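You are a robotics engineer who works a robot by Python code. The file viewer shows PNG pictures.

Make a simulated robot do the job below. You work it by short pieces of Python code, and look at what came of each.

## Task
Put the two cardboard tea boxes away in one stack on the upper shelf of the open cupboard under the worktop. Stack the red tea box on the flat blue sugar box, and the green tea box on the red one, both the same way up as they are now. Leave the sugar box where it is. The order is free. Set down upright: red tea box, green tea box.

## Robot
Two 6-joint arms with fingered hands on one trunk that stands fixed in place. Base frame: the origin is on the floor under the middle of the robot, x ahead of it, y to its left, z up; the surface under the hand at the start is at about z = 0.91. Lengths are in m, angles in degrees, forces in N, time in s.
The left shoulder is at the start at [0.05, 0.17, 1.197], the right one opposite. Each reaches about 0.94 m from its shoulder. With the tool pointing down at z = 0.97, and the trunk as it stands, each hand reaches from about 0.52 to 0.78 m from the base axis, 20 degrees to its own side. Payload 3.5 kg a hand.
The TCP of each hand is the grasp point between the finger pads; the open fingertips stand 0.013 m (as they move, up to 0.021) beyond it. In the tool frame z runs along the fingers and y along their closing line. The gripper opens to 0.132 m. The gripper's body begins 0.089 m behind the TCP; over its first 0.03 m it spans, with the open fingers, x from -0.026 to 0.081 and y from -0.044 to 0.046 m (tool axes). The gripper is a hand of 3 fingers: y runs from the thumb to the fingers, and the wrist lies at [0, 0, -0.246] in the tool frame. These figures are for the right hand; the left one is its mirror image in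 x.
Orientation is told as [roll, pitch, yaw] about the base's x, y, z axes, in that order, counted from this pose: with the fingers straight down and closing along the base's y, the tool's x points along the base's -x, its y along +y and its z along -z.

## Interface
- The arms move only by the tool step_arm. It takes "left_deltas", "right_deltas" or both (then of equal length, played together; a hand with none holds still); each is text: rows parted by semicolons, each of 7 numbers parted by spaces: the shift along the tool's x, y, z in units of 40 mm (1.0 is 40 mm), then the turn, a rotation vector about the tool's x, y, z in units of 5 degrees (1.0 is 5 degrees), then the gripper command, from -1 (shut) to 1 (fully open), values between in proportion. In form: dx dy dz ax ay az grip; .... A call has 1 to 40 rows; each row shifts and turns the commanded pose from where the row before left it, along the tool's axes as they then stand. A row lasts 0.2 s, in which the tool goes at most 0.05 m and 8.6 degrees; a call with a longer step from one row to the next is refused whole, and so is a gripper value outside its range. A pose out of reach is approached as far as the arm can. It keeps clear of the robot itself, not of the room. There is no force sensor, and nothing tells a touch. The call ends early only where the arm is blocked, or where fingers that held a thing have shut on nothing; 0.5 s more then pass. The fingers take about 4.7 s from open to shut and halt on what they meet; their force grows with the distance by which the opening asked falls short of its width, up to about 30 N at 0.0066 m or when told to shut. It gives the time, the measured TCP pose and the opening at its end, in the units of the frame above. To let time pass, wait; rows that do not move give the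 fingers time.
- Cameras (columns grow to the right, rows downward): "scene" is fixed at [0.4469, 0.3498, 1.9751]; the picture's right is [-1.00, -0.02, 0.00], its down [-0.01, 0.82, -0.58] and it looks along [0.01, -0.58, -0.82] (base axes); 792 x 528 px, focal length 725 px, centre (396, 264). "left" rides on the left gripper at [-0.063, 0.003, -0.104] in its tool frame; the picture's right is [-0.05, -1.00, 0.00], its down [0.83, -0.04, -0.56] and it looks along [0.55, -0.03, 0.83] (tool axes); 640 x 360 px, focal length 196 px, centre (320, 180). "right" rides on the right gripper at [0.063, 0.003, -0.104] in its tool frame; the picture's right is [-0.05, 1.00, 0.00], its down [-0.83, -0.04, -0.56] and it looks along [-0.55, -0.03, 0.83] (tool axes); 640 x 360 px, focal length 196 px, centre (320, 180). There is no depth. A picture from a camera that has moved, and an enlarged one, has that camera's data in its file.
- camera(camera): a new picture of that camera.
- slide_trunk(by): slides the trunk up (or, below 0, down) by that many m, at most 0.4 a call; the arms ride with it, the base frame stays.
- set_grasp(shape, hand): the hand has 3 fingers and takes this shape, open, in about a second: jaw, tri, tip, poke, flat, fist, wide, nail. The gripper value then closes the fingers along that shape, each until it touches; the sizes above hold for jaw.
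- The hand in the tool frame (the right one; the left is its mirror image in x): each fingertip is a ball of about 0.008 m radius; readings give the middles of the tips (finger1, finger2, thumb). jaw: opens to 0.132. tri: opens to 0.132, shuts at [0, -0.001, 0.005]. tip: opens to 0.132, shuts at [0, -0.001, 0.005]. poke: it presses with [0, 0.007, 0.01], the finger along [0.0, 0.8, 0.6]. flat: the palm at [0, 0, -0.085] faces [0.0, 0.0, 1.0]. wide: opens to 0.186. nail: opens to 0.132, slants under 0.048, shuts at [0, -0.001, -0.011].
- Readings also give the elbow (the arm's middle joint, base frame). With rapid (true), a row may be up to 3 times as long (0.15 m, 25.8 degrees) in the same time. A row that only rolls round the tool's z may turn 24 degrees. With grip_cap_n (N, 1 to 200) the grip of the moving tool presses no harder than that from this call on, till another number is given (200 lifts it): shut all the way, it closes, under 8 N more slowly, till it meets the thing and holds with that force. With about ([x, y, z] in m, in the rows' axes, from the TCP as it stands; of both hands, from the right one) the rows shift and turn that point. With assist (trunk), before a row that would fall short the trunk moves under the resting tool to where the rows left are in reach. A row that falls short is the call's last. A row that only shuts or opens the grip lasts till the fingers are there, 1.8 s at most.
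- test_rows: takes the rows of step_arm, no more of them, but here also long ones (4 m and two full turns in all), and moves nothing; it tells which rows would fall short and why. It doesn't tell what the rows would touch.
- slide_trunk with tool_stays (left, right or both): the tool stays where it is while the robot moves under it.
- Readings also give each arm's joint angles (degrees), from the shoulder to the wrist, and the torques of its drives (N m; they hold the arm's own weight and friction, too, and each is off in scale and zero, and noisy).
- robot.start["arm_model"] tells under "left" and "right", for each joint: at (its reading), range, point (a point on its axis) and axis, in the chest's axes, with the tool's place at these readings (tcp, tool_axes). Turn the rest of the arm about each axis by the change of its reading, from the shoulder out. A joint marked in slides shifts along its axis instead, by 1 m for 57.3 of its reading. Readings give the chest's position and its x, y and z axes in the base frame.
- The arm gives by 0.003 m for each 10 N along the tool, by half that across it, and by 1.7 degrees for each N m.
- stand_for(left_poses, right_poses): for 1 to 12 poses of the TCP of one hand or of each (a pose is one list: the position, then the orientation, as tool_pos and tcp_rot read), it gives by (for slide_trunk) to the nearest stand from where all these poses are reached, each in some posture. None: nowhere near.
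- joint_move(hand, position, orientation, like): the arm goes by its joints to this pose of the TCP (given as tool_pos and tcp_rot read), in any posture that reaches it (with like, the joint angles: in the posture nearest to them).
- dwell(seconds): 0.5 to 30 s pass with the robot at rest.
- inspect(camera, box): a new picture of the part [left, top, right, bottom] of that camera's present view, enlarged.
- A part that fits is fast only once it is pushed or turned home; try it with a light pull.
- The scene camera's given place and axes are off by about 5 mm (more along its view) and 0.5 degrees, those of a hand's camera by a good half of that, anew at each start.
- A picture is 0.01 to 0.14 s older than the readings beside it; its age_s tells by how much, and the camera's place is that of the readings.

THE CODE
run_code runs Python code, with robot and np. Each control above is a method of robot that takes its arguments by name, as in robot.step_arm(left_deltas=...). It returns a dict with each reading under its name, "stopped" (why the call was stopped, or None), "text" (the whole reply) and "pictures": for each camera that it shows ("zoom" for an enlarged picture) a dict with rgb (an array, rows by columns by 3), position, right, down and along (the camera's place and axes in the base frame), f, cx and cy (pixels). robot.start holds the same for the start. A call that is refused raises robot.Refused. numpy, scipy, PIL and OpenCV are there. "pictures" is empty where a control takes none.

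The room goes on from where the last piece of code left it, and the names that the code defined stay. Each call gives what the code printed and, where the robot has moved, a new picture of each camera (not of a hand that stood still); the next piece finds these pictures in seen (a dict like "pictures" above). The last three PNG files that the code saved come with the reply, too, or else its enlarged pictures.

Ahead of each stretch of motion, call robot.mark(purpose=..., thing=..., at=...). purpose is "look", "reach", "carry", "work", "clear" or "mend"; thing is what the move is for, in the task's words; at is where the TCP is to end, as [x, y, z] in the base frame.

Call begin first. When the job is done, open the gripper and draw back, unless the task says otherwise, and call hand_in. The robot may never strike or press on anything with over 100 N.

Request:
begin()

```text
The code runs in /workdir/runs/start0.
clock: 0.0
left_tool_pos: [0.6267, -0.0546, 1.1832]
left_tcp_rot: [0.0, 0.0, 0.0]
left_width: 0.1319
left_shape: jaw
left_fingertips: [[-0.012, 0.0731, 0.0051], [0.0123, 0.0739, 0.0052], [0.0, -0.0751, 0.0042]]
left_joint angles: [-21.2, 110.7, 0.0, 13.8, 0.0, -110.7, 111.2]
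left_joint torques: [0.03, 13.01, -0.69, 9.39, 0.1, -0.43, -0.03]
left_elbow: [0.5389, -0.0169, 1.3942]
right_tool_pos: [0.396, -0.5063, 1.1638]
right_tcp_rot: [0.1, 0.1, 0.1]
right_width: 0.1318
right_shape: jaw
right_fingertips: [[0.0115, 0.0739, 0.0041], [-0.0119, 0.0738, 0.0044], [-0.0003, -0.0753, 0.0041]]
right_joint angles: [44.2, 114.1, 0.0, 6.2, 0.0, -114.1, -134.2]
right_joint torques: [-0.7, 9.96, -0.06, 9.03, -0.02, 0.01, 0.13]
right_elbow: [0.3309, -0.4423, 1.3726]
trunk travel left (down, up): [-0.682, 0.028]
chest position: [0.0003, -0.0018, 1.1953]
chest axes: [[1.0, 0.0004, -0.0001], [-0.0004, 1.0, 0.0006], [0.0001, -0.0006, 1.0]]
at 0 s; pictures: scene, right, left
```

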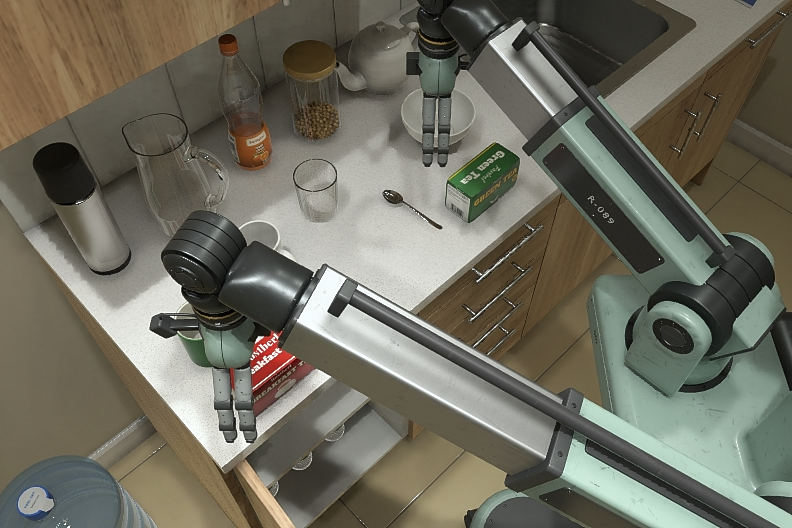

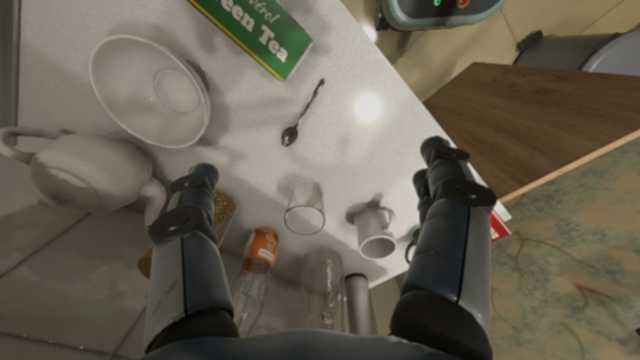

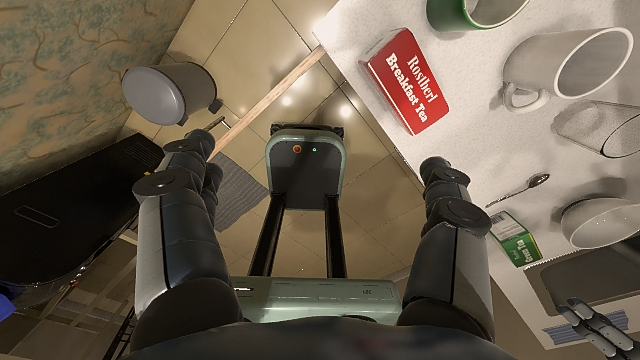

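```python
import json
s=robot.start
print(s.keys())
print(json.dumps(s['arm_model'],indent=0,default=str).replace('\n',' '))
for k,p in s['pictures'].items():
    print(k,{a:(np.round(b,4).tolist() if a!='rgb' else b.shape) for a,b in p.items()})
from PIL import Image
def save(p,name,scale=1):
    im=Image.fromarray(np.asarray(p['rgb']).astype(np.uint8))
    if scale!=1: im=im.resize((int(im.width*scale),int(im.height*scale)),Image.LANCZOS)
    im.save(name)
P0=s['pictures']
save(P0['scene'],'s0.png',2);save(P0['left'],'l0.png',2.5);save(P0['right'],'r0.png',2.5)
```

```text
dict_keys(['stopped', 'text', 'clock', 'left_tool_pos', 'left_tcp_rot', 'left_width', 'left_shape', 'left_fingertips', 'left_joint angles', 'left_joint torques', 'left_elbow', 'right_tool_pos', 'right_tcp_rot', 'right_width', 'right_shape', 'right_fingertips', 'right_joint angles', 'right_joint torques', 'right_elbow', 'trunk travel left (down, up)', 'chest position', 'chest axes', 'pictures', 'arm_model'])
{ "left": { "at": [ -21.2, 110.75, 0.01, 13.79, 0.02, -110.73, 111.21 ], "range": [ [ -107.0, 107.0 ], [ 38.0, 138.0 ], [ 0.0, 0.0 ], [ 0.0, 16.0 ], [ -164.0, 164.0 ], [ -115.0, 115.0 ], [ -172.0, 172.0 ] ], "point": [ [ 0.0499, 0.1707, -0.1294 ], [ 0.0499, 0.1708, 0.0006 ], [ 0.3115, 0.0694, 0.107 ], [ 0.5388, -0.0187, 0.1994 ], [ 0.5388, -0.0187, 0.1994 ], [ 0.626, -0.0525, 0.2349 ], [ 0.626, -0.0526, 0.1699 ] ], "axis": [ [ -0.0001, 0.0006, 1.0 ], [ -0.3616, -0.9323, 0.0006 ], [ 0.0, 0.0, 0.0 ], [ 0.8718, -0.3379, 0.3545 ], [ -0.8718, 0.3379, -0.3545 ], [ -0.3617, -0.9323, 0.0009 ], [ -0.0003, 0.001, 1.0 ] ], "slides": [ false, false, false, true, false, false, false ], "tcp": [ 0.6261, -0.0527, -0.0115 ], "tool_axes": [ [ -1.0, -0.0002, -0.0003 ], [ -0.0002, 1.0, -0.001 ], [ 0.0003, -0.001, -1.0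 ] ] }, "right": { "at": [ 44.2, 114.07, 0.0, 6.17, 0.0, -114.07, -134.22 ], "range": [ [ -107.0, 107.0 ], [ 38.0, 138.0 ], [ 0.0, 0.0 ], [ 0.0, 16.0 ], [ -164.0, 164.0 ], [ -115.0, 115.0 ], [ -172.0, 172.0 ] ], "point": [ [ 0.0499, -0.1693, -0.1292 ], [ 0.0499, -0.1692, 0.0008 ], [ 0.2463, -0.3601, 0.1233 ], [ 0.3298, -0.4413, 0.1754 ], [ 0.3298, -0.4413, 0.1754 ], [ 0.3953, -0.505, 0.2163 ], [ 0.3953, -0.505, 0.1513 ] ], "axis": [ [ 0.0001, -0.0006, -1.0 ], [ -0.6972, -0.7169, 0.0004 ], [ 0.0, 0.0, 0.0 ], [ 0.6545, -0.6363, 0.4083 ], [ 0.6545, -0.6363, 0.4083 ], [ -0.6972, -0.7169, 0.0004 ], [ 0.0001, -0.0007, -1.0 ] ], "slides": [ false, false, false, true, false, false, false ], "tcp": [ 0.3953, -0.5051, -0.0301 ], "tool_axes": [ [ -1.0, -0.0003, -0.0001 ], [ -0.0003, 1.0, -0.0007 ], [ 0.0001, -0.0007, -1.0 ] ] } }
scene {'position': [0.4469, 0.3498, 1.9751], 'right': [-0.9998, -0.0175, 0.0], 'down': [-0.0143, 0.8179, -0.5752], 'along': [0.01, -0.5752, -0.818], 'f': 725.3, 'cx': 396.0, 'cy': 264.0, 'age_s': 0.102, 'rgb': (528, 792, 3)}
right {'position': [0.3334, -0.5022, 1.269], 'right': [0.052, 0.9987, -0.0011], 'down': [0.8297, -0.0426, 0.5566], 'along': [0.5558, -0.0299, -0.8307], 'f': 196.2, 'cx': 320.0, 'cy': 180.0, 'age_s': 0.022, 'rgb': (360, 640, 3)}
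left {'position': [0.6877, -0.0511, 1.2878], 'right': [0.0527, -0.9986, -0.0007], 'down': [-0.8313, -0.0442, 0.554], 'along': [-0.5533, -0.0287, -0.8325], 'f': 196.2, 'cx': 320.0, 'cy': 180.0, 'age_s': 0.045, 'rgb': (360, 640, 3)}
at 0 s; pictures: s0.png, l0.png, r0.png
```

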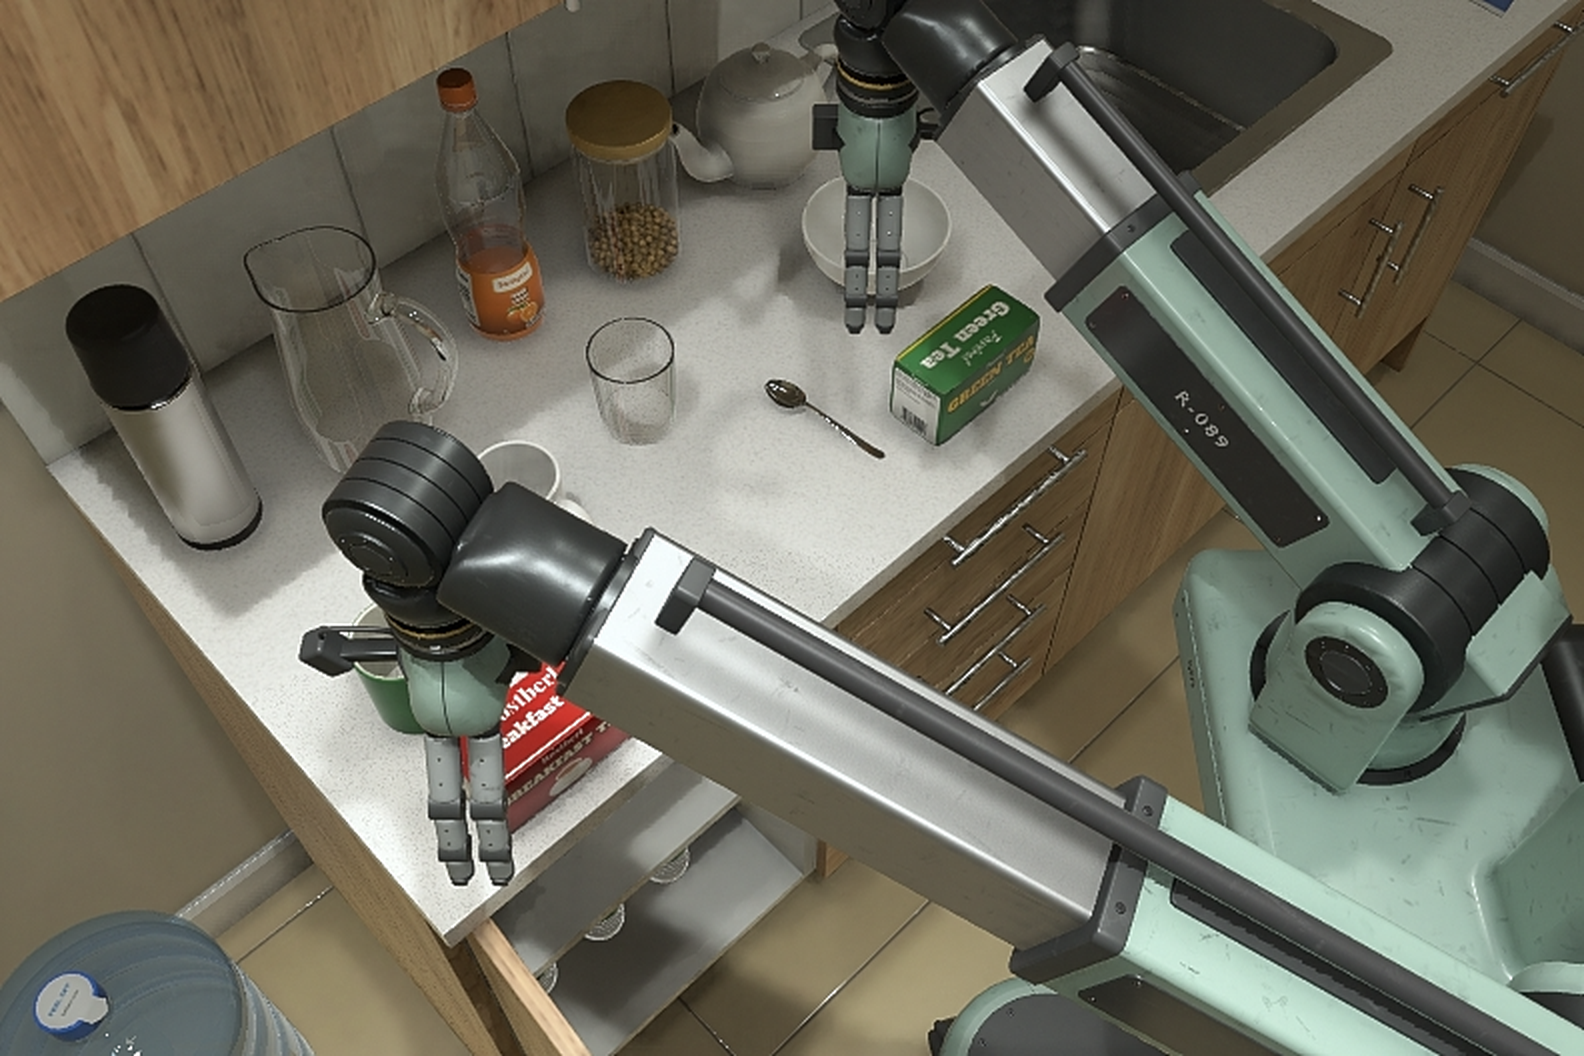

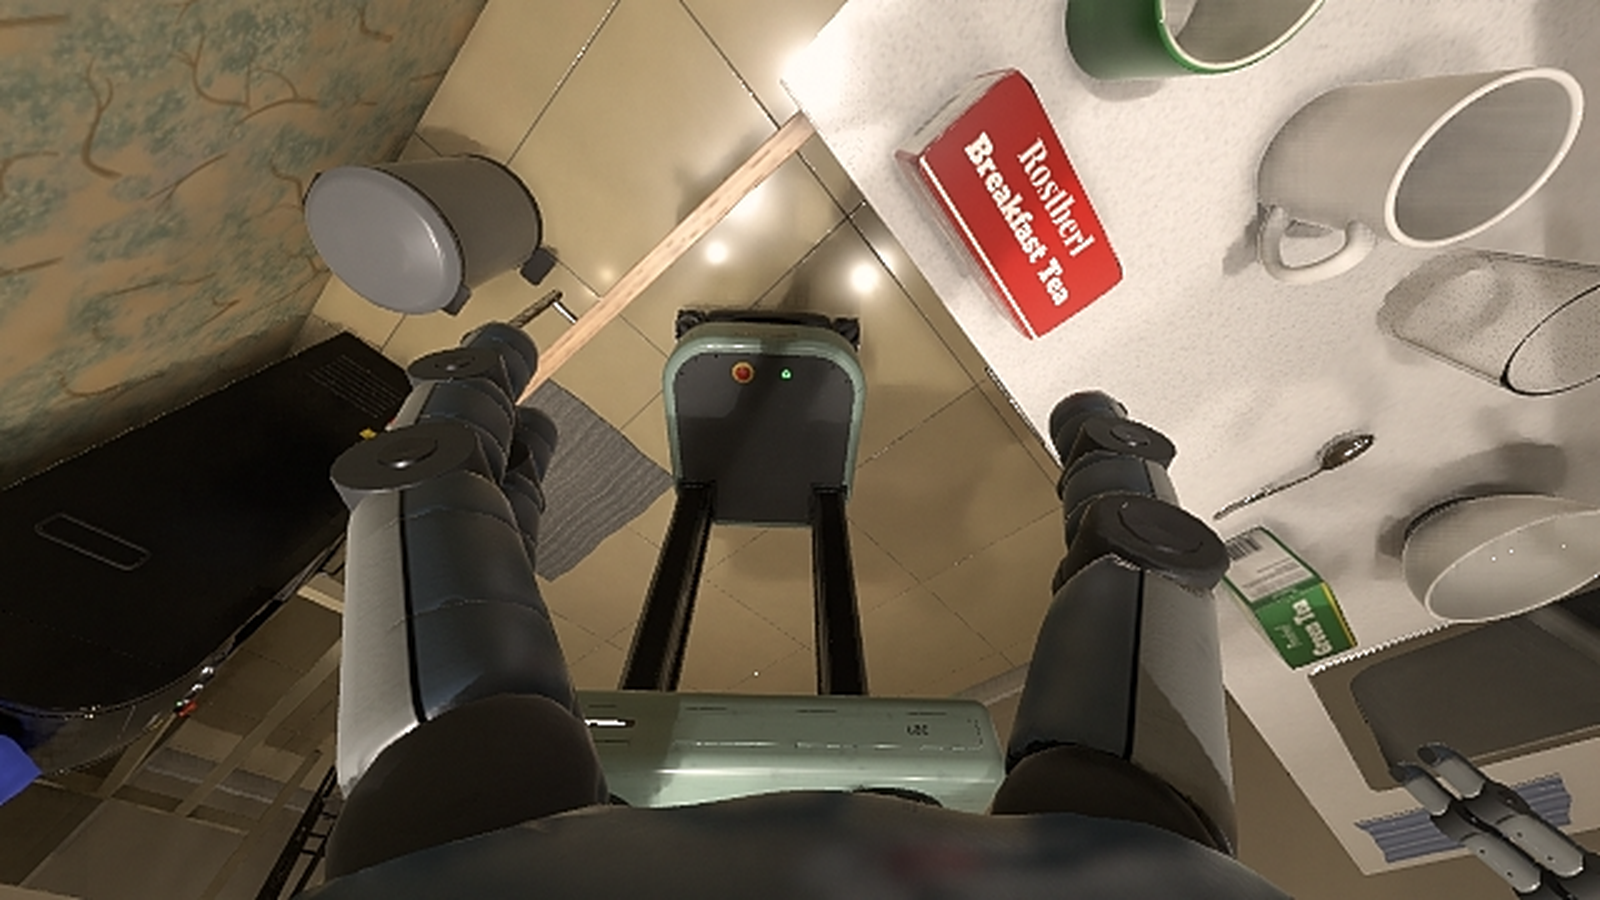

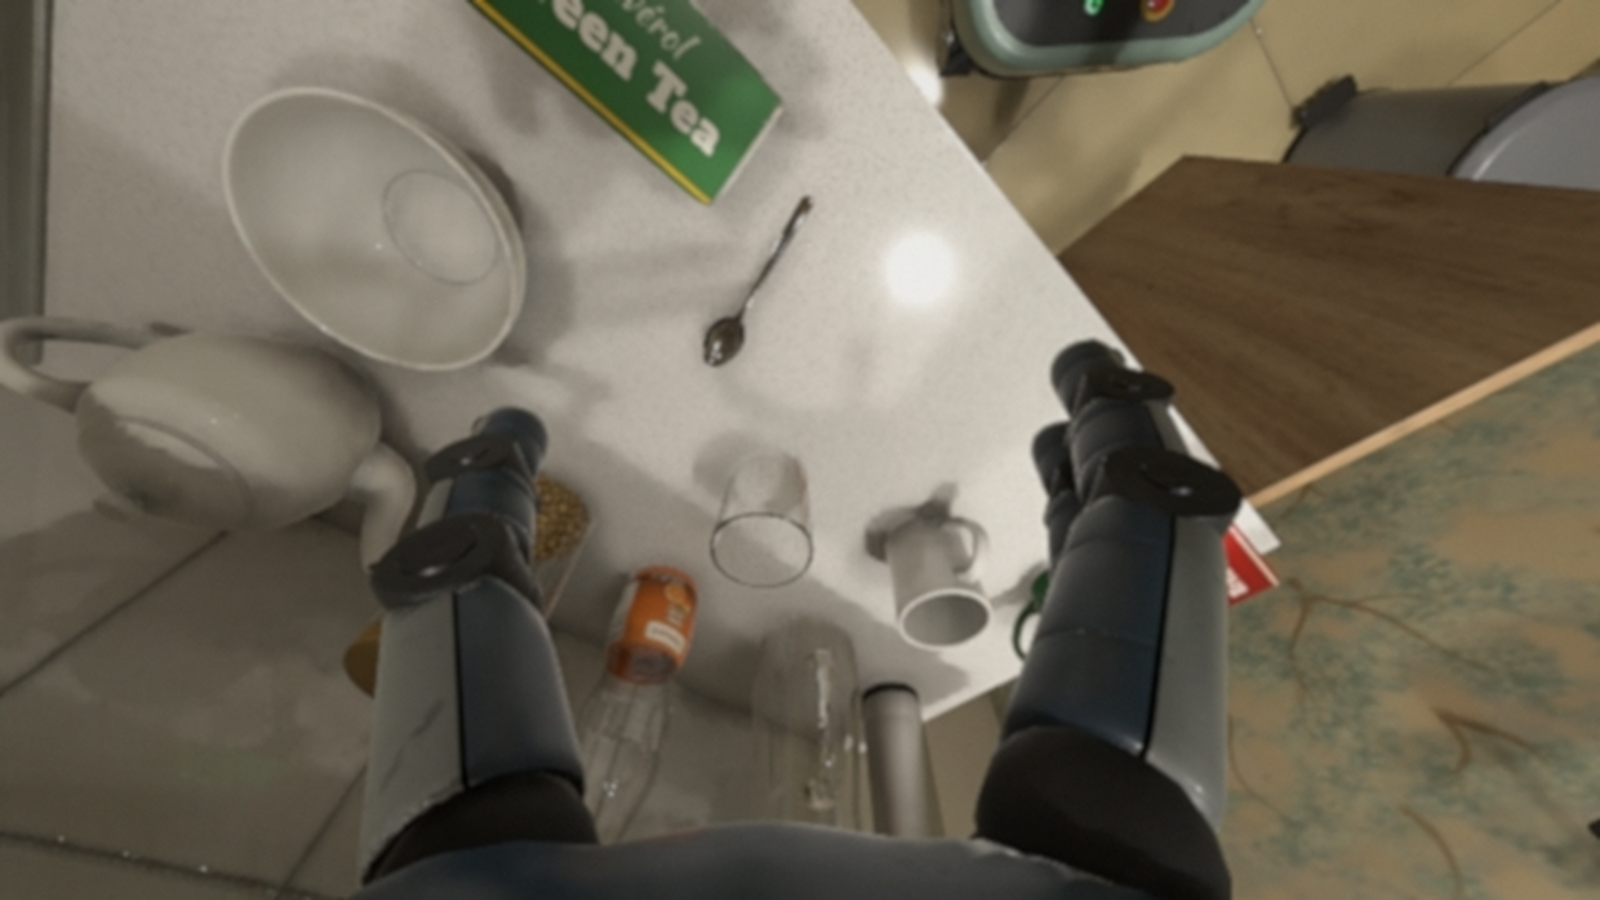

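```python
def ray(p,u,v):
    d=np.array(p['along'])+np.array(p['right'])*(u-p['cx'])/p['f']+np.array(p['down'])*(v-p['cy'])/p['f']
    return np.array(p['position'],float),d/np.linalg.norm(d)
def hit(p,u,v,z=0.91):
    o,d=ray(p,u,v); return o+d*(z-o[2])/d[2]
def proj(p,X):
    d=np.array(X)-np.array(p['position']); a=d@np.array(p['along'])
    return np.array([p['cx']+p['f']*(d@np.array(p['right']))/a, p['cy']+p['f']*(d@np.array(p['down']))/a])
def tri(*obs):
    A=np.zeros((3,3));b=np.zeros(3);R=[]
    for p,u,v in obs:
        o,d=ray(p,u,v);M=np.eye(3)-np.outer(d,d);A+=M;b+=M@o;R.append((o,M))
    X=np.linalg.solve(A,b)
    return X,[float(np.linalg.norm(M@(X-o))) for o,M in R]
np.set_printoptions(precision=4,suppress=True,linewidth=150)
S,L,Rr=P0['scene'],P0['left'],P0['right']
print('corner',tri((S,448/2,937/2),(L,781/2.5,79/2.5)))
print(hit(S,448/2,937/2),hit(S,830/2,620/2),hit(S,1116/2,380/2),hit(S,1560/2,10/2), hit(S,50/2,467/2))
print('spoon end',tri((S,882/2,455/2),(L,1216/2.5,517/2.5),(Rr,808/2.5,199/2.5)))
z1=robot.inspect(camera='scene',box=[200,320,440,528])['pictures']['zoom']
z2=robot.inspect(camera='scene',box=[420,125,545,235])['pictures']['zoom']
z3=robot.inspect(camera='left',box=[330,10,480,150])['pictures']['zoom']
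for z in (z1,z2,z3): print({a:(np.round(b,4).tolist() if a!='rgb' else b.shape) for a,b in z.items()})
```

```text
corner (array([ 0.716 , -0.0347,  0.8734]), [0.004472111439683996, 0.0044721114396842595])
[ 0.711  -0.0201  0.91  ] [ 0.4256 -0.3031  0.91  ] [ 0.1497 -0.5796  0.91  ] [-0.4472 -1.1742  0.91  ] [ 1.1473 -0.4561  0.91  ]
spoon end (array([ 0.3756, -0.4964,  0.9017]), [0.00508670066106979, 0.003994501195556583, 0.003381105843866807])
{'position': [0.4469, 0.3498, 1.9751], 'right': [-0.9998, -0.0175, 0.0], 'down': [-0.0143, 0.8179, -0.5752], 'along': [0.01, -0.5752, -0.818], 'f': 1841.2, 'cx': 588.9, 'cy': -142.2, 'age_s': 0.102, 'rgb': (528, 792, 3)}
{'position': [0.4469, 0.3498, 1.9751], 'right': [-0.9998, -0.0175, 0.0], 'down': [-0.0143, 0.8179, -0.5752], 'along': [0.01, -0.5752, -0.818], 'f': 3481.6, 'cx': -19.2, 'cy': 667.2, 'age_s': 0.102, 'rgb': (528, 792, 3)}
{'position': [0.6877, -0.0511, 1.2878], 'right': [0.0527, -0.9986, -0.0007], 'down': [-0.8313, -0.0442, 0.554], 'along': [-0.5533, -0.0287, -0.8325], 'f': 504.5, 'cx': 101.4, 'cy': 437.1, 'age_s': 0.045, 'rgb': (360, 640, 3)}
at 0 s; pictures: 002_zoom.png, 003_zoom.png, 004_zoom.png
```

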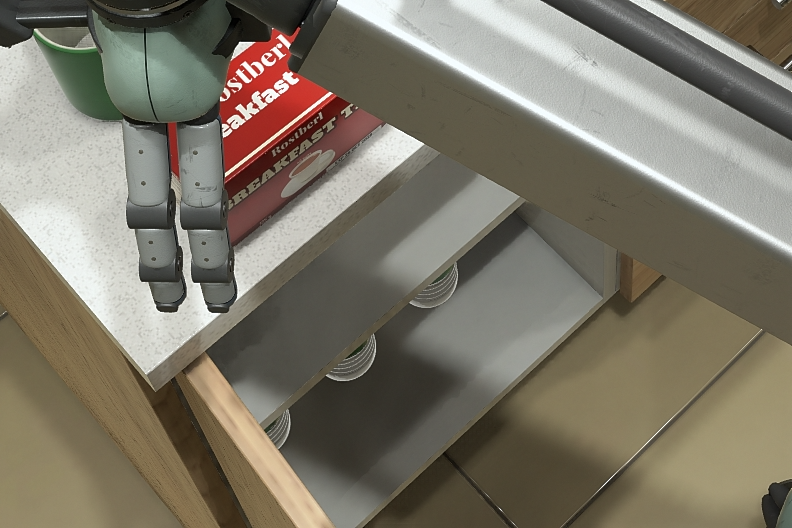

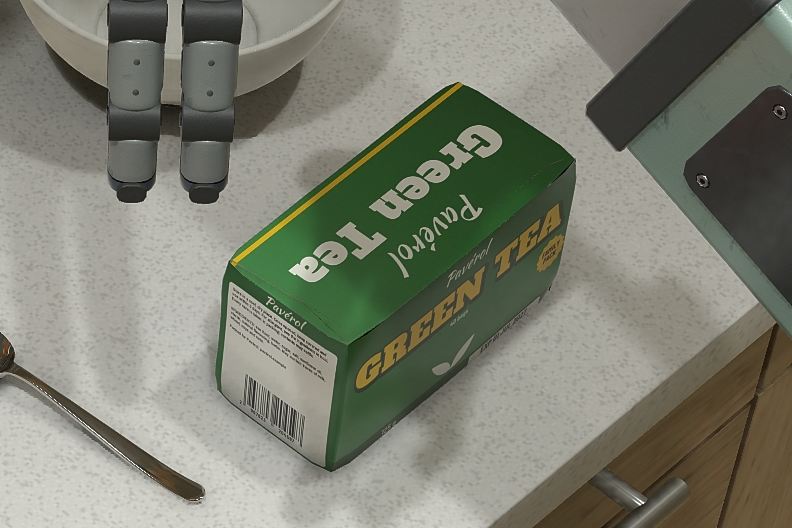

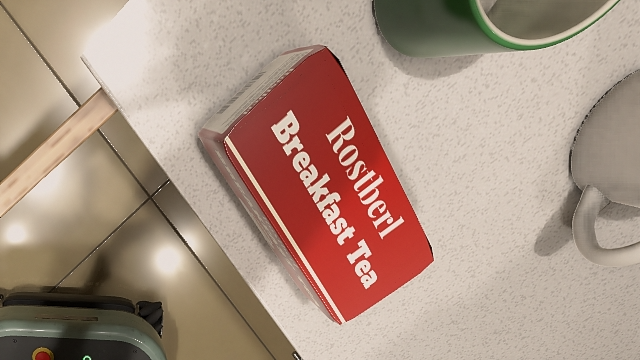

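```python
A_=np.array([1,1,0])/2**.5; D_=np.array([1,-1,0])/2**.5; Z_=np.array([0,0,1.])
def c(X): X=np.array(X);return np.array([X@A_,X@D_,X[2]])
def w(a,d,z): return a*A_+d*D_+z*Z_
def hitd(p,u,v,dd):
    o,d=ray(p,u,v); return o+d*(dd-o@D_)/(d@D_)
def hita(p,u,v,aa):
    o,d=ray(p,u,v); return o+d*(aa-o@A_)/(d@A_)
# green
print('green bottom',[c(hit(z2,*q)) for q in [(218,392),(331,471),(553,291)]])
print('green tri',tri((z2,231,262),(Rr,708/2.5,204/2.5)),tri((z2,347,345),(Rr,782/2.5,102/2.5)))
for h in (0.98,0.985,0.99): print(h,[c(hit(z2,*q,z=h)) for q in [(229,262),(347,345),(576,160),(460,82)]])
print('red')
print('bottom',c(hit(z1,237,246)),c(hit(z1,385,124)),c(hit(z3,197,137)))
for h in (0.97,0.975,0.98,0.985): print(h,[c(hit(z3,*q,z=h)) for q in [(223,139),(327,45),(434,260),(341,324)]],c(hit(z1,226,184,h)),c(hit(z1,335,97,h)))
print('edge L',c(hit(z3,81,57)),c(hit(z3,300,356)),c(hit(z3,130,0)))
print('edge S',c(hit(z1,146,378)),c(hit(z1,424,145)),c(hit(z1,0,203)))
print('edge R',c(hit(Rr,848/2.5,0)),c(hit(Rr,1110/2.5,325/2.5)))
for dd in (0.517,0.535,0.555,0.575):
    print(dd,'under edge',c(hitd(z1,156,391,dd)),'shelf',c(hitd(z1,262,424,dd)),c(hitd(z1,520,198,dd)),'bottom',c(hitd(z1,603,297,dd)),c(hitd(z1,360,524,dd)),'nextdoor',c(hitd(z1,632,302,dd)))
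print('door',[c(hit(L,u/2.5,v/2.5,0.875)) for u,v in [(800,114),(815,135),(520,405),(540,357)]],[c(hit(z1,u,v,0.875)) for u,v in [(184,372),(205,353),(333,527),(297,527)]])
```

```text
green bottom [array([-0.1172,  0.6381,  0.91  ]), array([-0.12  ,  0.5799,  0.91  ]), array([-0.2529,  0.5805,  0.91  ])]
green tri (array([ 0.3675, -0.5556,  0.9634]), [0.001754470104874994, 0.0017544701048750931]) (array([ 0.324 , -0.5111,  0.9666]), [0.0008385956238005057, 0.0008385956238004885])
0.98 [array([-0.1217,  0.642 ,  0.98  ]), array([-0.1235,  0.5829,  0.98  ]), array([-0.2572,  0.5847,  0.98  ]), array([-0.2563,  0.6441,  0.98  ])]
0.985 [array([-0.1183,  0.6392,  0.985 ]), array([-0.1201,  0.5803,  0.985 ]), array([-0.2531,  0.5822,  0.985 ]), array([-0.2522,  0.6412,  0.985 ])]
0.99 [array([-0.1148,  0.6363,  0.99  ]), array([-0.1166,  0.5777,  0.99  ]), array([-0.2489,  0.5796,  0.99  ]), array([-0.2481,  0.6383,  0.99  ])]
red
bottom [0.4019 0.5477 0.91  ] [0.2822 0.5481 0.91  ] [0.3949 0.5552 0.91  ]
0.97 [array([0.3934, 0.56  , 0.97  ]), array([0.3924, 0.6215, 0.97  ]), array([0.2537, 0.6197, 0.97  ]), array([0.2541, 0.5579, 0.97  ])] [0.3916 0.5565 0.97  ] [0.3082 0.5563 0.97  ]
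0.975 [array([0.3943, 0.5594, 0.975 ]), array([0.3933, 0.62  , 0.975 ]), array([0.2568, 0.6182, 0.975 ]), array([0.2572, 0.5573, 0.975 ])] [0.3924 0.554  0.975 ] [0.3095 0.5539 0.975 ]
0.98 [array([0.3952, 0.5588, 0.98  ]), array([0.3942, 0.6184, 0.98  ]), array([0.2599, 0.6166, 0.98  ]), array([0.2603, 0.5568, 0.98  ])] [0.3933 0.5516 0.98  ] [0.3107 0.5515 0.98  ]
0.985 [array([0.3961, 0.5582, 0.985 ]), array([0.3951, 0.6169, 0.985 ]), array([0.263 , 0.6151, 0.985 ]), array([0.2633, 0.5562, 0.985 ])] [0.3942 0.5492 0.985 ] [0.312 0.549 0.985]
edge L [0.4749 0.5279 0.91  ] [0.2144 0.527  0.91  ] [0.4752 0.5666 0.91  ]
edge S [0.4916 0.5191 0.91  ] [0.274  0.5195 0.91  ] [0.4908 0.6734 0.91  ]
edge R [-0.137   0.5327  0.91  ] [0.1387 0.5296 0.91  ]
0.517 under edge [0.4906 0.517  0.8897] shelf [0.441  0.517  0.7227] [0.2008 0.517  0.7234] bottom [0.1125 0.517  0.3778] [0.4    0.517  0.3734] nextdoor [0.0732 0.517  0.2967]
0.535 under edge [0.4877 0.535  0.8461] shelf [0.4361 0.535  0.6725] [0.1862 0.535  0.6731] bottom [0.0944 0.535  0.3136] [0.3935 0.535  0.3091] nextdoor [0.0535 0.535  0.2293]
0.555 under edge [0.4845 0.555  0.7977] shelf [0.4306 0.555  0.6166] [0.17   0.555  0.6173] bottom [0.0743 0.555  0.2424] [0.3862 0.555  0.2377] nextdoor [0.0317 0.555  0.1544]
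0.575 under edge [0.4812 0.575  0.7493] shelf [0.4252 0.575  0.5607] [0.1539 0.575  0.5615] bottom [0.0542 0.575  0.1711] [0.3789 0.575  0.1662] nextdoor [0.0098 0.575  0.0795]
door [array([0.4544, 0.5259, 0.875 ]), array([0.4382, 0.5256, 0.875 ]), array([0.4628, 0.1744, 0.875 ]), array([0.4767, 0.2319, 0.875 ])] [array([0.4703, 0.5208, 0.875 ]), array([0.4538, 0.5215, 0.875 ]), array([0.4636, 0.3862, 0.875 ]), array([0.4786, 0.4007, 0.875 ])]
at 0 s; pictures: none, as the robot has not moved
```

```python
from scipy.spatial.transform import Rotation as Ro
from PIL import ImageDraw
R0=np.diag([-1.,1,-1])
def rot(rpy): return Ro.from_euler('xyz',rpy,degrees=True).as_matrix()@R0
def rpy(R): return Ro.from_matrix(R@R0.T).as_euler('xyz',degrees=True)
def pose(r,h): return np.array(r[h+'_tool_pos']),rot(r[h+'_tcp_rot'])
z4=robot.inspect(camera='scene',box=[180,380,312,468])['pictures']['zoom']
def overlay(p,pts,name,scale=2,lines=()):
    im=Image.fromarray(np.asarray(p['rgb']).astype(np.uint8)); im=im.resize((int(im.width*scale),int(im.height*scale)),Image.LANCZOS)
    dr=ImageDraw.Draw(im)
    for X in pts:
        u,v=proj(p,X)*scale; dr.ellipse([u-3,v-3,u+3,v+3],outline=(255,0,255))
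    for X,Y in lines:
        dr.line([*(proj(p,X)*scale),*(proj(p,Y)*scale)],fill=(0,255,255))
    im.save(name)
tips={}
for h in('left','right'):
    p,R=pose(s,h); tips[h]=[p+R@np.array(t) for t in s[h+'_fingertips']]
print([proj(z4,X) for X in tips['left']],[proj(z2,X) for X in tips['right']])
overlay(z4,tips['left'],'a.png',1.5);overlay(z2,tips['right'],'b.png',1.5)
z5=robot.inspect(camera='right',box=[170,0,400,160])['pictures']['zoom']; save(z5,'c.png',2)
```

```text
[array([337.5819, 256.0145]), array([462.1081, 262.1791]), array([ 493.0269, -400.0498])] [array([218.5218, 137.1036]), array([145.4707, 136.7819]), array([ 174.1317, -178.2552])]
at 0 s; pictures: a.png, b.png, c.png
```

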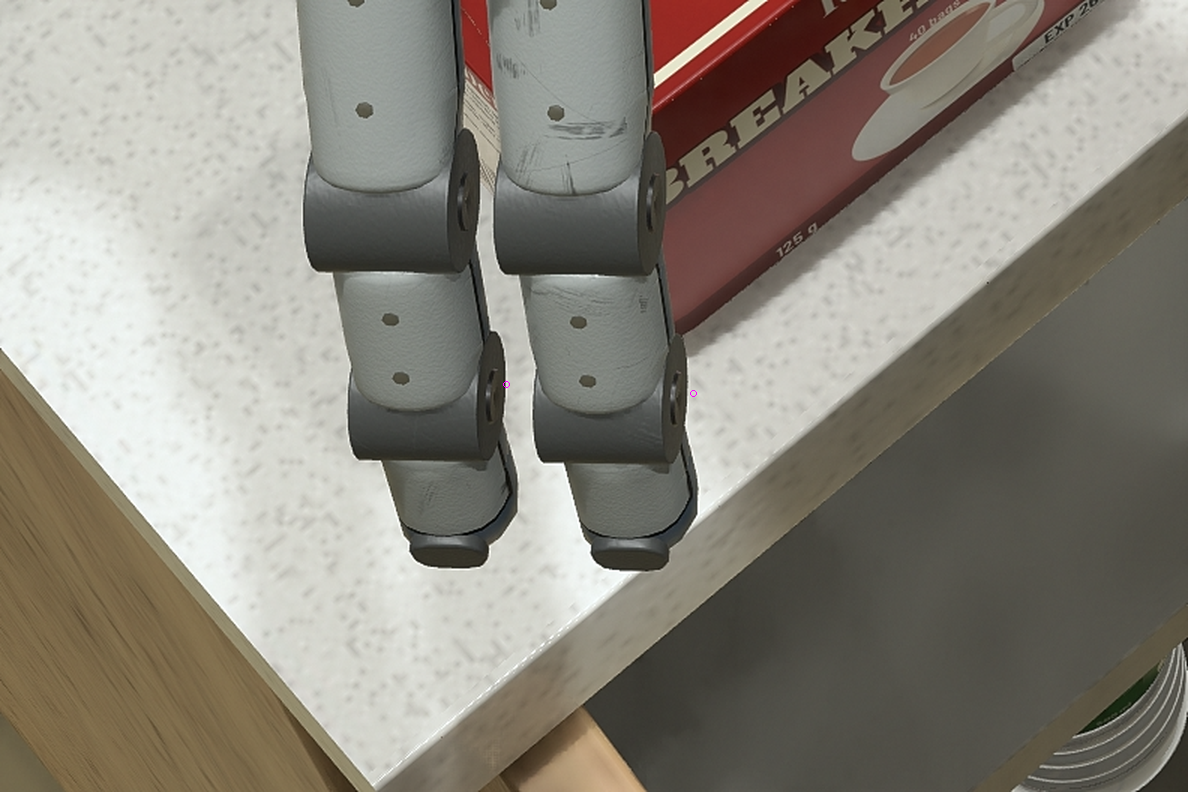

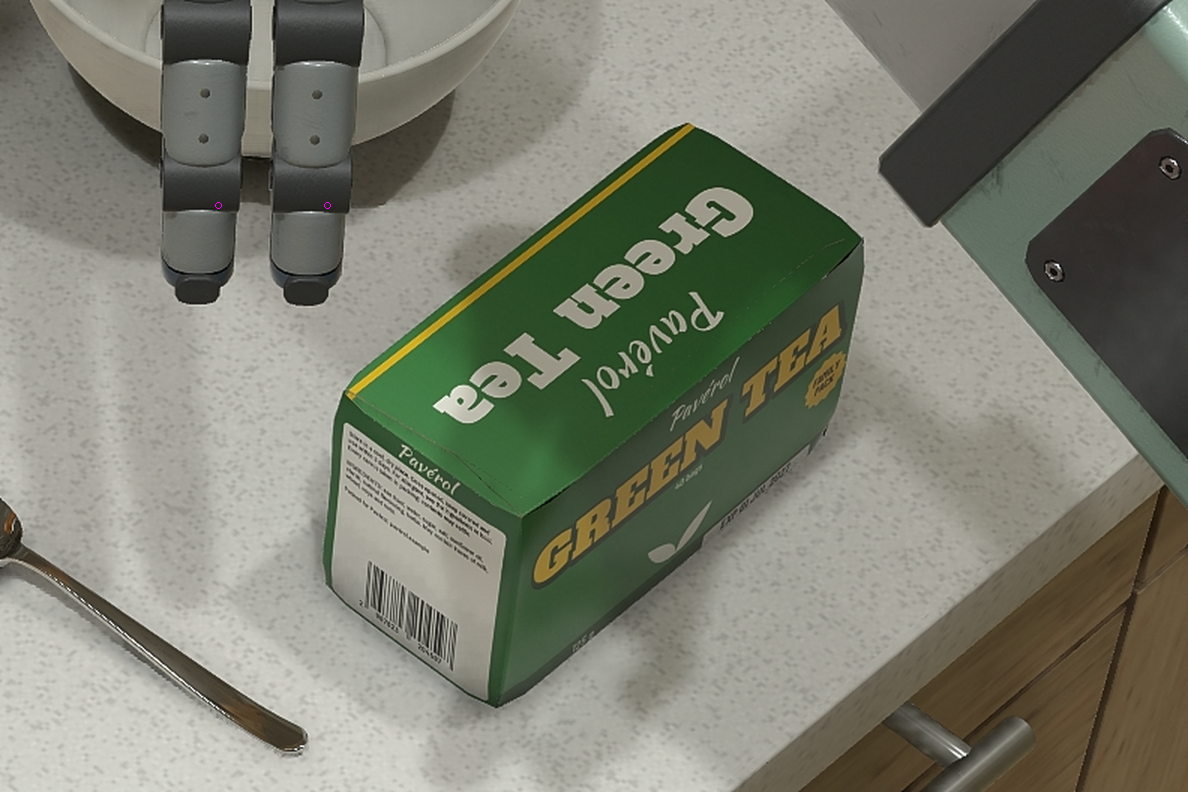

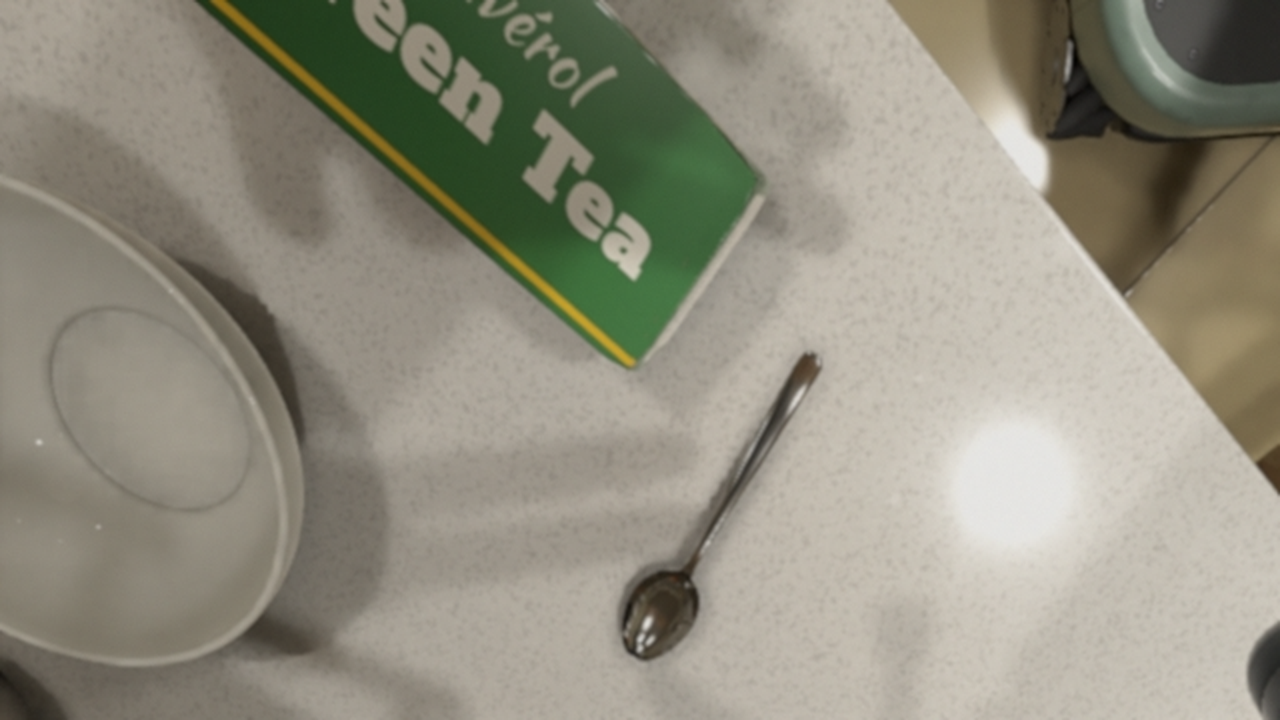

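```python
from scipy.optimize import least_squares
def corr(p,x):
    # x: 3 shift + 3 rotvec in camera axes
    M=np.array([p['right'],p['down'],p['along']],float).T
    M2=M@Ro.from_rotvec(x[3:]).as_matrix()
    q=dict(p); q['position']=np.array(p['position'])+M@x[:3]; q['right'],q['down'],q['along']=M2.T
    return q
def angerr(p,X,u,v): return (proj(p,X)-[u,v])/p['f']
tracks={
'corner':[('s',z4,372/1.5,790/1.5),('l',z3,81,57)],
'spoon':[('s',z2,202,497),('r',z5,407.5,177),('l',L,1216/2.5,517/2.5)],
'spoon2':[('s',S,766/2,384/2),('r',z5,318,329),('l',L,1374/2.5,437/2.5)],
'gy':[('s',z2,233,263),('r',z5,316.5,182)],
'gf':[('s',z2,347,345),('r',z5,380.5,90.5),('l',L,1253/2.5,603/2.5)],
'back':[('s',S,25,233.5),('r',Rr,905/2.5,727/2.5)][:0],
'rc':[('l',z3,223,139),('r',Rr,1280/2.5,585/2.5)],
}
tracks={k:v for k,v in tracks.items() if v}
known=[('s',z4,tips['left'][0],460/1.5,495/1.5),('s',z4,tips['left'][1],640/1.5,497/1.5),('s',z2,tips['right'][1],198/1.5,255/1.5),('s',z2,tips['right'][0],307/1.5,256/1.5)]
edges=[('s',z1,146,378),('s',z1,424,145),('s',z2,490,527),('s',z2,762,305),('s',S,780,5),('l',z3,81,57),('l',z3,300,356),('r',z5,444,0),('r',z5,639,246)]
def unpack(x): return {'s':x[:6],'l':x[6:12],'r':x[12:18]},x[18:21],x[21:].reshape(-1,3)
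def res(x):
    C,(zt,d0,sl),Xs=unpack(x); r=[]
    for k,(sp,sa) in {'s':(.005,.5),'l':(.003,.3),'r':(.003,.3)}.items(): r+=list(C[k][:3]/sp)+list(C[k][3:]/np.radians(sa))
    for (n,t),X in zip(tracks.items(),Xs):
        for k,p,u,v in t: r+=list(angerr(corr(p,C[k]),X,u,v)/max(1.0/p['f'],.0008))
        if n=='corner': r.append((X[2]-zt)/.0005)
        if n in('spoon','spoon2'): r.append((X[2]-zt-.004)/.003)
    for k,p,X,u,v in known: r+=list(angerr(corr(p,C[k]),X,u,v)/.0015)
    for k,p,u,v in edges:
        q=c(hit(corr(p,C[k]),u,v,zt)); r.append((q[1]-d0-sl*q[0])/.001)
    r.append((zt-.91)/.004)
    return np.array(r)
x0=np.r_[np.zeros(18),.91,.525,0,np.concatenate([tri(*[o[1:] for o in t])[0] for t in tracks.values()])]
sol=least_squares(res,x0,x_scale=.01);C,(zt,d0,sl),Xs=unpack(sol.x)
print(sol.cost,zt,d0,sl);[print(k,v[:3],np.degrees(v[3:])) for k,v in C.items()];[print(n,c(X)) for n,X in zip(tracks,Xs)]
Z1,Z2,Z3,Z4,Sc,Lc=corr(z1,C['s']),corr(z2,C['s']),corr(z3,C['l']),corr(z4,C['s']),corr(S,C['s']),corr(L,C['l']);Rc=corr(Rr,C['r'])
print('green bottom',[c(hit(Z2,*q,zt)) for q in [(218,392),(331,471),(553,291)]])
for h in (.07,.075,.08): print(h,[c(hit(Z2,*q,z=h+zt)) for q in [(229,262),(347,345),(576,160),(460,82)]])
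print('red bottom',c(hit(Z1,237,246,zt)),c(hit(Z1,385,124,zt)),c(hit(Z3,197,137,zt)))
for h in (.07,.075,.08): print(h,[c(hit(Z3,*q,z=h+zt)) for q in [(223,139),(327,45),(434,260),(341,324)]],c(hit(Z1,226,184,h+zt)),c(hit(Z1,335,97,h+zt)))
for dd in (d0,0.55,0.565,0.58,0.595):
    print(dd,'under edge',c(hitd(Z1,156,391,dd)),'shelf',c(hitd(Z1,262,424,dd)),c(hitd(Z1,520,198,dd)),'bottom',c(hitd(Z1,603,297,dd)),c(hitd(Z1,360,524,dd)),'nextdoor',c(hitd(Z1,632,302,dd)))
print('door',[c(hit(Lc,u/2.5,v/2.5,0.875)) for u,v in [(800,114),(815,135),(520,405),(540,357)]],[c(hit(Z1,u,v,0.875)) for u,v in [(184,372),(205,353),(333,527),(297,527)]])
print('door R',[c(hita(Rc,u/2.5,v/2.5,0.46)) for u,v in [(1185,156),(1057,256),(1599,190),(1599,325),(1245,500)]])
```

```text
13.52215338826793 0.9074147844511258 0.5280436928425312 0.002615864081645922
s [ 0.0025 -0.005   0.0101] [0.3794 0.1031 0.0361]
l [-0.0002  0.0002 -0.0042] [-0.1603  0.1171  0.1344]
r [-0.001  -0.0018 -0.0023] [ 0.2379 -0.026   0.0847]
corner [0.4756 0.5296 0.9074]
spoon [-0.0908  0.615   0.9093]
spoon2 [-0.0698  0.7524  0.9159]
gy [-0.135   0.647   0.9838]
gf [-0.1358  0.5893  0.9818]
rc [0.3963 0.5598 0.9874]
green bottom [array([-0.1345,  0.6483,  0.9074]), array([-0.1372,  0.5899,  0.9074]), array([-0.271 ,  0.5906,  0.9074])]
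0.07 [array([-0.1389,  0.6521,  0.9774]), array([-0.1405,  0.5927,  0.9774]), array([-0.2751,  0.5947,  0.9774]), array([-0.2746,  0.6544,  0.9774])]
0.075 [array([-0.1354,  0.6492,  0.9824]), array([-0.137 ,  0.5901,  0.9824]), array([-0.2709,  0.5921,  0.9824]), array([-0.2704,  0.6515,  0.9824])]
0.08 [array([-0.1319,  0.6463,  0.9874]), array([-0.1335,  0.5874,  0.9874]), array([-0.2668,  0.5895,  0.9874]), array([-0.2662,  0.6486,  0.9874])]
red bottom [0.3867 0.5571 0.9074] [0.2669 0.5575 0.9074] [0.3941 0.5572 0.9074]
0.07 [array([0.3945, 0.5609, 0.9774]), array([0.3934, 0.6218, 0.9774]), array([0.2559, 0.6201, 0.9774]), array([0.2563, 0.5588, 0.9774])] [0.3785 0.5607 0.9774] [0.2958 0.5606 0.9774]
0.075 [array([0.3954, 0.5603, 0.9824]), array([0.3943, 0.6203, 0.9824]), array([0.259 , 0.6185, 0.9824]), array([0.2594, 0.5583, 0.9824])] [0.3794 0.5582 0.9824] [0.2971 0.5582 0.9824]
0.08 [array([0.3963, 0.5598, 0.9874]), array([0.3953, 0.6187, 0.9874]), array([0.2621, 0.617 , 0.9874]), array([0.2626, 0.5577, 0.9874])] [0.3802 0.5558 0.9874] [0.2984 0.5557 0.9874]
0.5280436928425312 under edge [0.4751 0.528  0.8829] shelf [0.4246 0.528  0.7173] [0.1836 0.528  0.7182] bottom [0.0944 0.528  0.3765] [0.3822 0.528  0.3722] nextdoor [0.055  0.528  0.2966]
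0.55 under edge [0.4713 0.55   0.8304] shelf [0.4183 0.55   0.6568] [0.1656 0.55   0.6577] bottom [0.0722 0.55   0.2995] [0.3738 0.55   0.295 ] nextdoor [0.0308 0.55   0.2157]
0.565 under edge [0.4686 0.565  0.7945] shelf [0.414  0.565  0.6154] [0.1534 0.565  0.6164] bottom [0.057  0.565  0.2468] [0.3681 0.565  0.2422] nextdoor [0.0143 0.565  0.1604]
0.58 under edge [0.466  0.58   0.7586] shelf [0.4097 0.58   0.574 ] [0.1411 0.58   0.575 ] bottom [0.0418 0.58   0.1942] [0.3624 0.58   0.1894] nextdoor [-0.0022  0.58    0.1051]
0.595 under edge [0.4634 0.595  0.7227] shelf [0.4054 0.595  0.5326] [0.1288 0.595  0.5337] bottom [0.0266 0.595  0.1415] [0.3567 0.595  0.1367] nextdoor [-0.0187  0.595   0.0498]
door [array([0.4545, 0.5274, 0.875 ]), array([0.4381, 0.5271, 0.875 ]), array([0.4632, 0.173 , 0.875 ]), array([0.4772, 0.231 , 0.875 ])] [array([0.4552, 0.5291, 0.875 ]), array([0.4388, 0.5298, 0.875 ]), array([0.4488, 0.3947, 0.875 ]), array([0.4638, 0.4092, 0.875 ])]
door R [array([0.46  , 0.1347, 0.1751]), array([0.46  , 0.3915, 0.1333]), array([0.46  , 0.1346, 0.7597]), array([0.46  , 0.252 , 0.8756]), array([0.46  , 0.5201, 0.8591])]
at 0 s; pictures: none, as the robot has not moved
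```

```python
AM=s['arm_model']
def fk(h,q,cz=1.1953,full=False):
    m=AM[h];R=np.eye(3);t=np.zeros(3);pts=[]
    for i in range(7):
        ax=np.array(m['axis'][i]);pt=np.array(m['point'][i]);dq=q[i]-m['at'][i]
        pts.append(R@pt+t)
        if np.linalg.norm(ax)<.5: continue
        ax=ax/np.linalg.norm(ax)
        if m['slides'][i]: t=t+R@ax*dq/57.3
        else:
            Ri=Ro.from_rotvec(ax*np.radians(dq)).as_matrix(); t=t+R@(pt-Ri@pt); R=R@Ri
    off=np.array([0.0005,-0.0015,cz-0.001])
    p=R@np.array(m['tcp'])+t+off; Rt=R@np.array(m['tool_axes']).T
    return (p,Rt,[x+off for x in pts]) if full else (p,Rt)
def ik(h,p,R,q0,cz=1.1953):
    idx=[0,1,3,4,5,6];q0=np.array(q0,float)
    def f(x):
        q=q0.copy();q[idx]=x;pp,RR=fk(h,q,cz)
        return np.r_[(pp-p)*1000,np.degrees(Ro.from_matrix(RR@R.T).as_rotvec())*4,(x-q0[idx])*.003]
    so=least_squares(f,q0[idx]);q=q0.copy();q[idx]=so.x;return q
from scipy.interpolate import CubicSpline,PchipInterpolator
def rows_from(poses,grips):
    out=[]
    for (p0,Ra),(p1,Rb),g in zip(poses[:-1],poses[1:],grips):
        d=Ra.T@(p1-p0)/.04; rv=np.degrees(Ro.from_matrix(Ra.T@Rb).as_rotvec())/5
        out.append(' '.join('%.4f'%x for x in (*d,*rv,g)))
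    return '; '.join(out)
def timed(fn,vm=.04,wm=7.5,ramp=3,N=400):
    us=np.linspace(0,1,N);P=[fn(u) for u in us]
    vmf=vm if callable(vm) else (lambda u:vm)
    cost=np.r_[0,np.cumsum([max(np.linalg.norm(b[0]-a[0])/vmf(u),np.degrees(Ro.from_matrix(a[1].T@b[1]).magnitude())/wm,1e-9) for a,b,u in zip(P[:-1],P[1:],us)])]
    n=2
    while True:
        k=np.arange(n);v=np.minimum(1,np.minimum((k+.7)/ramp,(n-k-.3)/ramp))
        if v.sum()>=cost[-1]:break
        n+=1
    ss=np.r_[0,np.cumsum(v)]/v.sum()*cost[-1]
    return [fn(u) for u in np.interp(ss,cost,us)]
def line(P,Q):
    rv=Ro.from_matrix(P[1].T@Q[1]).as_rotvec()
    return lambda u:(P[0]+(Q[0]-P[0])*u,P[1]@Ro.from_rotvec(rv*u).as_matrix())
def show(r):
    print('stopped',r['stopped'],'t',r['clock'],'chest',r['chest position'])
    for h in('left','right'): print(h,c(r[h+'_tool_pos']),r[h+'_tcp_rot'],r[h+'_width'],r[h+'_joint angles'],r[h+'_joint torques'])
PL=pose(s,'left');QL=(w(.575,.07,1.06),rot([0,0,90]))
ps=timed(line(PL,QL));q=s['left_joint angles']
for p,R in ps: q=ik('left',p,R,q);print(c(p),q.round(1))
rowsL=rows_from(ps,[1]*len(ps))
print(robot.test_rows(left_deltas=rowsL)['text'])
```

```text
[0.4045 0.4818 1.1832] [ -21.3  110.8    0.    13.8   -0.  -110.8  111.2]
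[0.4077 0.474  1.1809] [ -20.7  110.8    0.    13.5   -0.  -110.8  112.4]
[0.4155 0.4552 1.1753] [ -19.3  110.7    0.    12.6   -0.  -110.7  115. ]
[0.4279 0.4253 1.1663] [ -16.9  110.6    0.    11.3   -0.  -110.7  119.2]
[0.4417 0.3921 1.1564] [ -14.   110.5    0.     9.9   -0.  -110.5  123.6]
[0.4554 0.3589 1.1464] [ -10.9  110.3    0.     8.6   -0.  -110.3  127.7]
[0.4691 0.3257 1.1365] [  -7.6  110.     0.     7.4   -0.  -110.   131.7]
[0.4829 0.2925 1.1266] [  -4.   109.6    0.     6.3   -0.  -109.6  135.4]
[0.4966 0.2593 1.1166] [  -0.2  109.1    0.     5.3   -0.  -109.1  138.8]
[0.5104 0.2261 1.1067] [   3.8  108.5    0.     4.4   -0.  -108.5  142. ]
[0.5241 0.1929 1.0968] [   8.1  107.8    0.     3.7   -0.  -107.8  145. ]
[0.5379 0.1597 1.0868] [  12.5  107.     0.     3.1   -0.  -107.   147.9]
[0.5516 0.1264 1.0769] [  17.   106.     0.     2.7   -0.  -106.   150.6]
[0.564  0.0966 1.0679] [  21.1  105.     0.     2.4   -0.  -105.   153. ]
[0.5718 0.0777 1.0623] [  23.7  104.3    0.     2.3   -0.  -104.3  154.5]
[0.575 0.07  1.06 ] [  24.8  104.     0.     2.3   -0.  -104.   155.2]
every row is in reach
left fingertips at the last pose, as now bent (base frame): [[0.381, 0.37, 1.057], [0.381, 0.346, 1.057], [0.53, 0.358, 1.058]]
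at 0 s; pictures: scene
```

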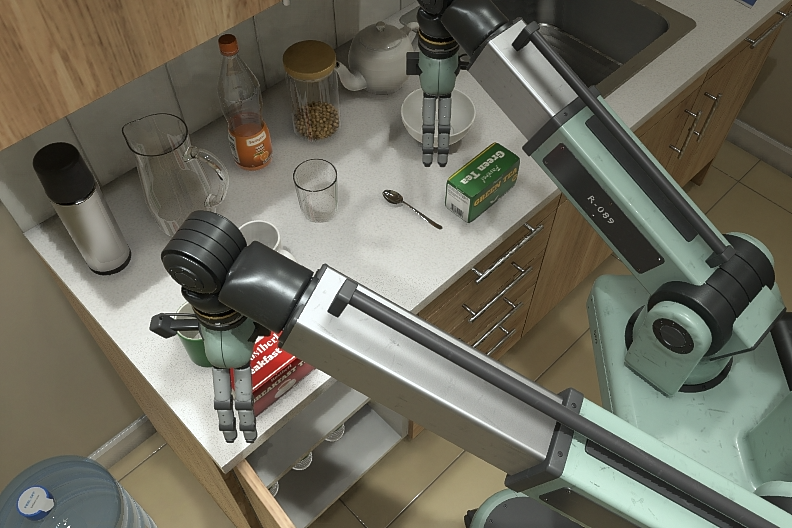

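```python
QL=(w(.525,.09,1.11),rot([0,0,95]))
ps=timed(line(PL,QL));q=s['left_joint angles']
for p,R in ps: q=ik('left',p,R,q)
print(q.round(1))
rowsL=rows_from(ps,[1]*len(ps))
t=robot.test_rows(left_deltas=rowsL)['text'];print(t)
if t.startswith('every row'):
    robot.mark(purpose='look',thing='flat blue sugar box on the upper shelf',at=QL[0].round(3).tolist())
    r=robot.step_arm(left_deltas=rowsL);show(r)
```

```text
[  19.8  111.6    0.     1.1   -0.  -111.6  165.2]
every row is in reach
left fingertips at the last pose, as now bent (base frame): [[0.359, 0.314, 1.106], [0.362, 0.29, 1.106], [0.509, 0.315, 1.107]]
stopped None t 3.9 chest [-0.0, -0.0013, 1.1953]
left [0.5255 0.0885 1.1097] [0.2, 0.2, 95.1] 0.1319 [20.0, 111.3, 0.0, 1.1, 0.1, -111.6, 165.2] [-0.55, 7.97, -0.54, 9.47, 0.02, -0.36, 0.0]
right [-0.078   0.6376  1.1641] [0.1, 0.1, 0.1] 0.1318 [44.2, 114.1, 0.0, 6.2, 0.0, -114.1, -134.2] [-0.71, 9.68, 0.22, 8.82, -0.07, -0.03, 0.12]
at 4 s; pictures: scene, left
```

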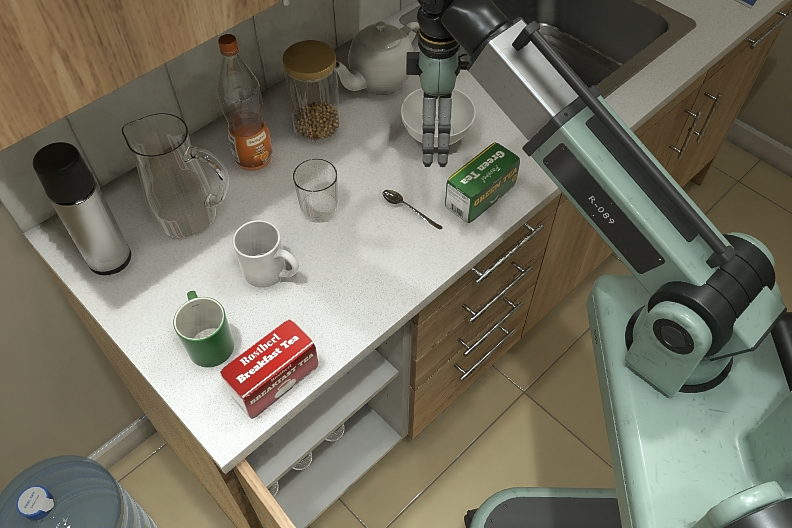

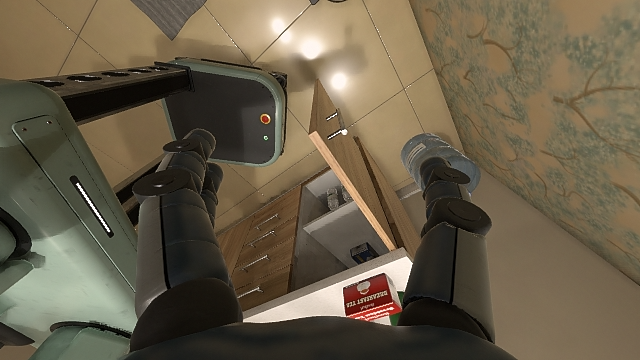

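```python
L1=seen['left'];S1=seen['scene']
y1=robot.inspect(camera='left',box=[240,160,460,330])['pictures']['zoom']
y2=robot.inspect(camera='left',box=[295,215,402,275])['pictures']['zoom']
y3=robot.inspect(camera='scene',box=[190,300,460,480])['pictures']['zoom']
save(y1,'a.png',2.5)
a=np.asarray(y2['rgb']).astype(float);save({'rgb':255*(a/255)**.55},'b.png',2.5);save(y3,'c.png',2)
```

```text
at 4 s; pictures: a.png, b.png, c.png
```

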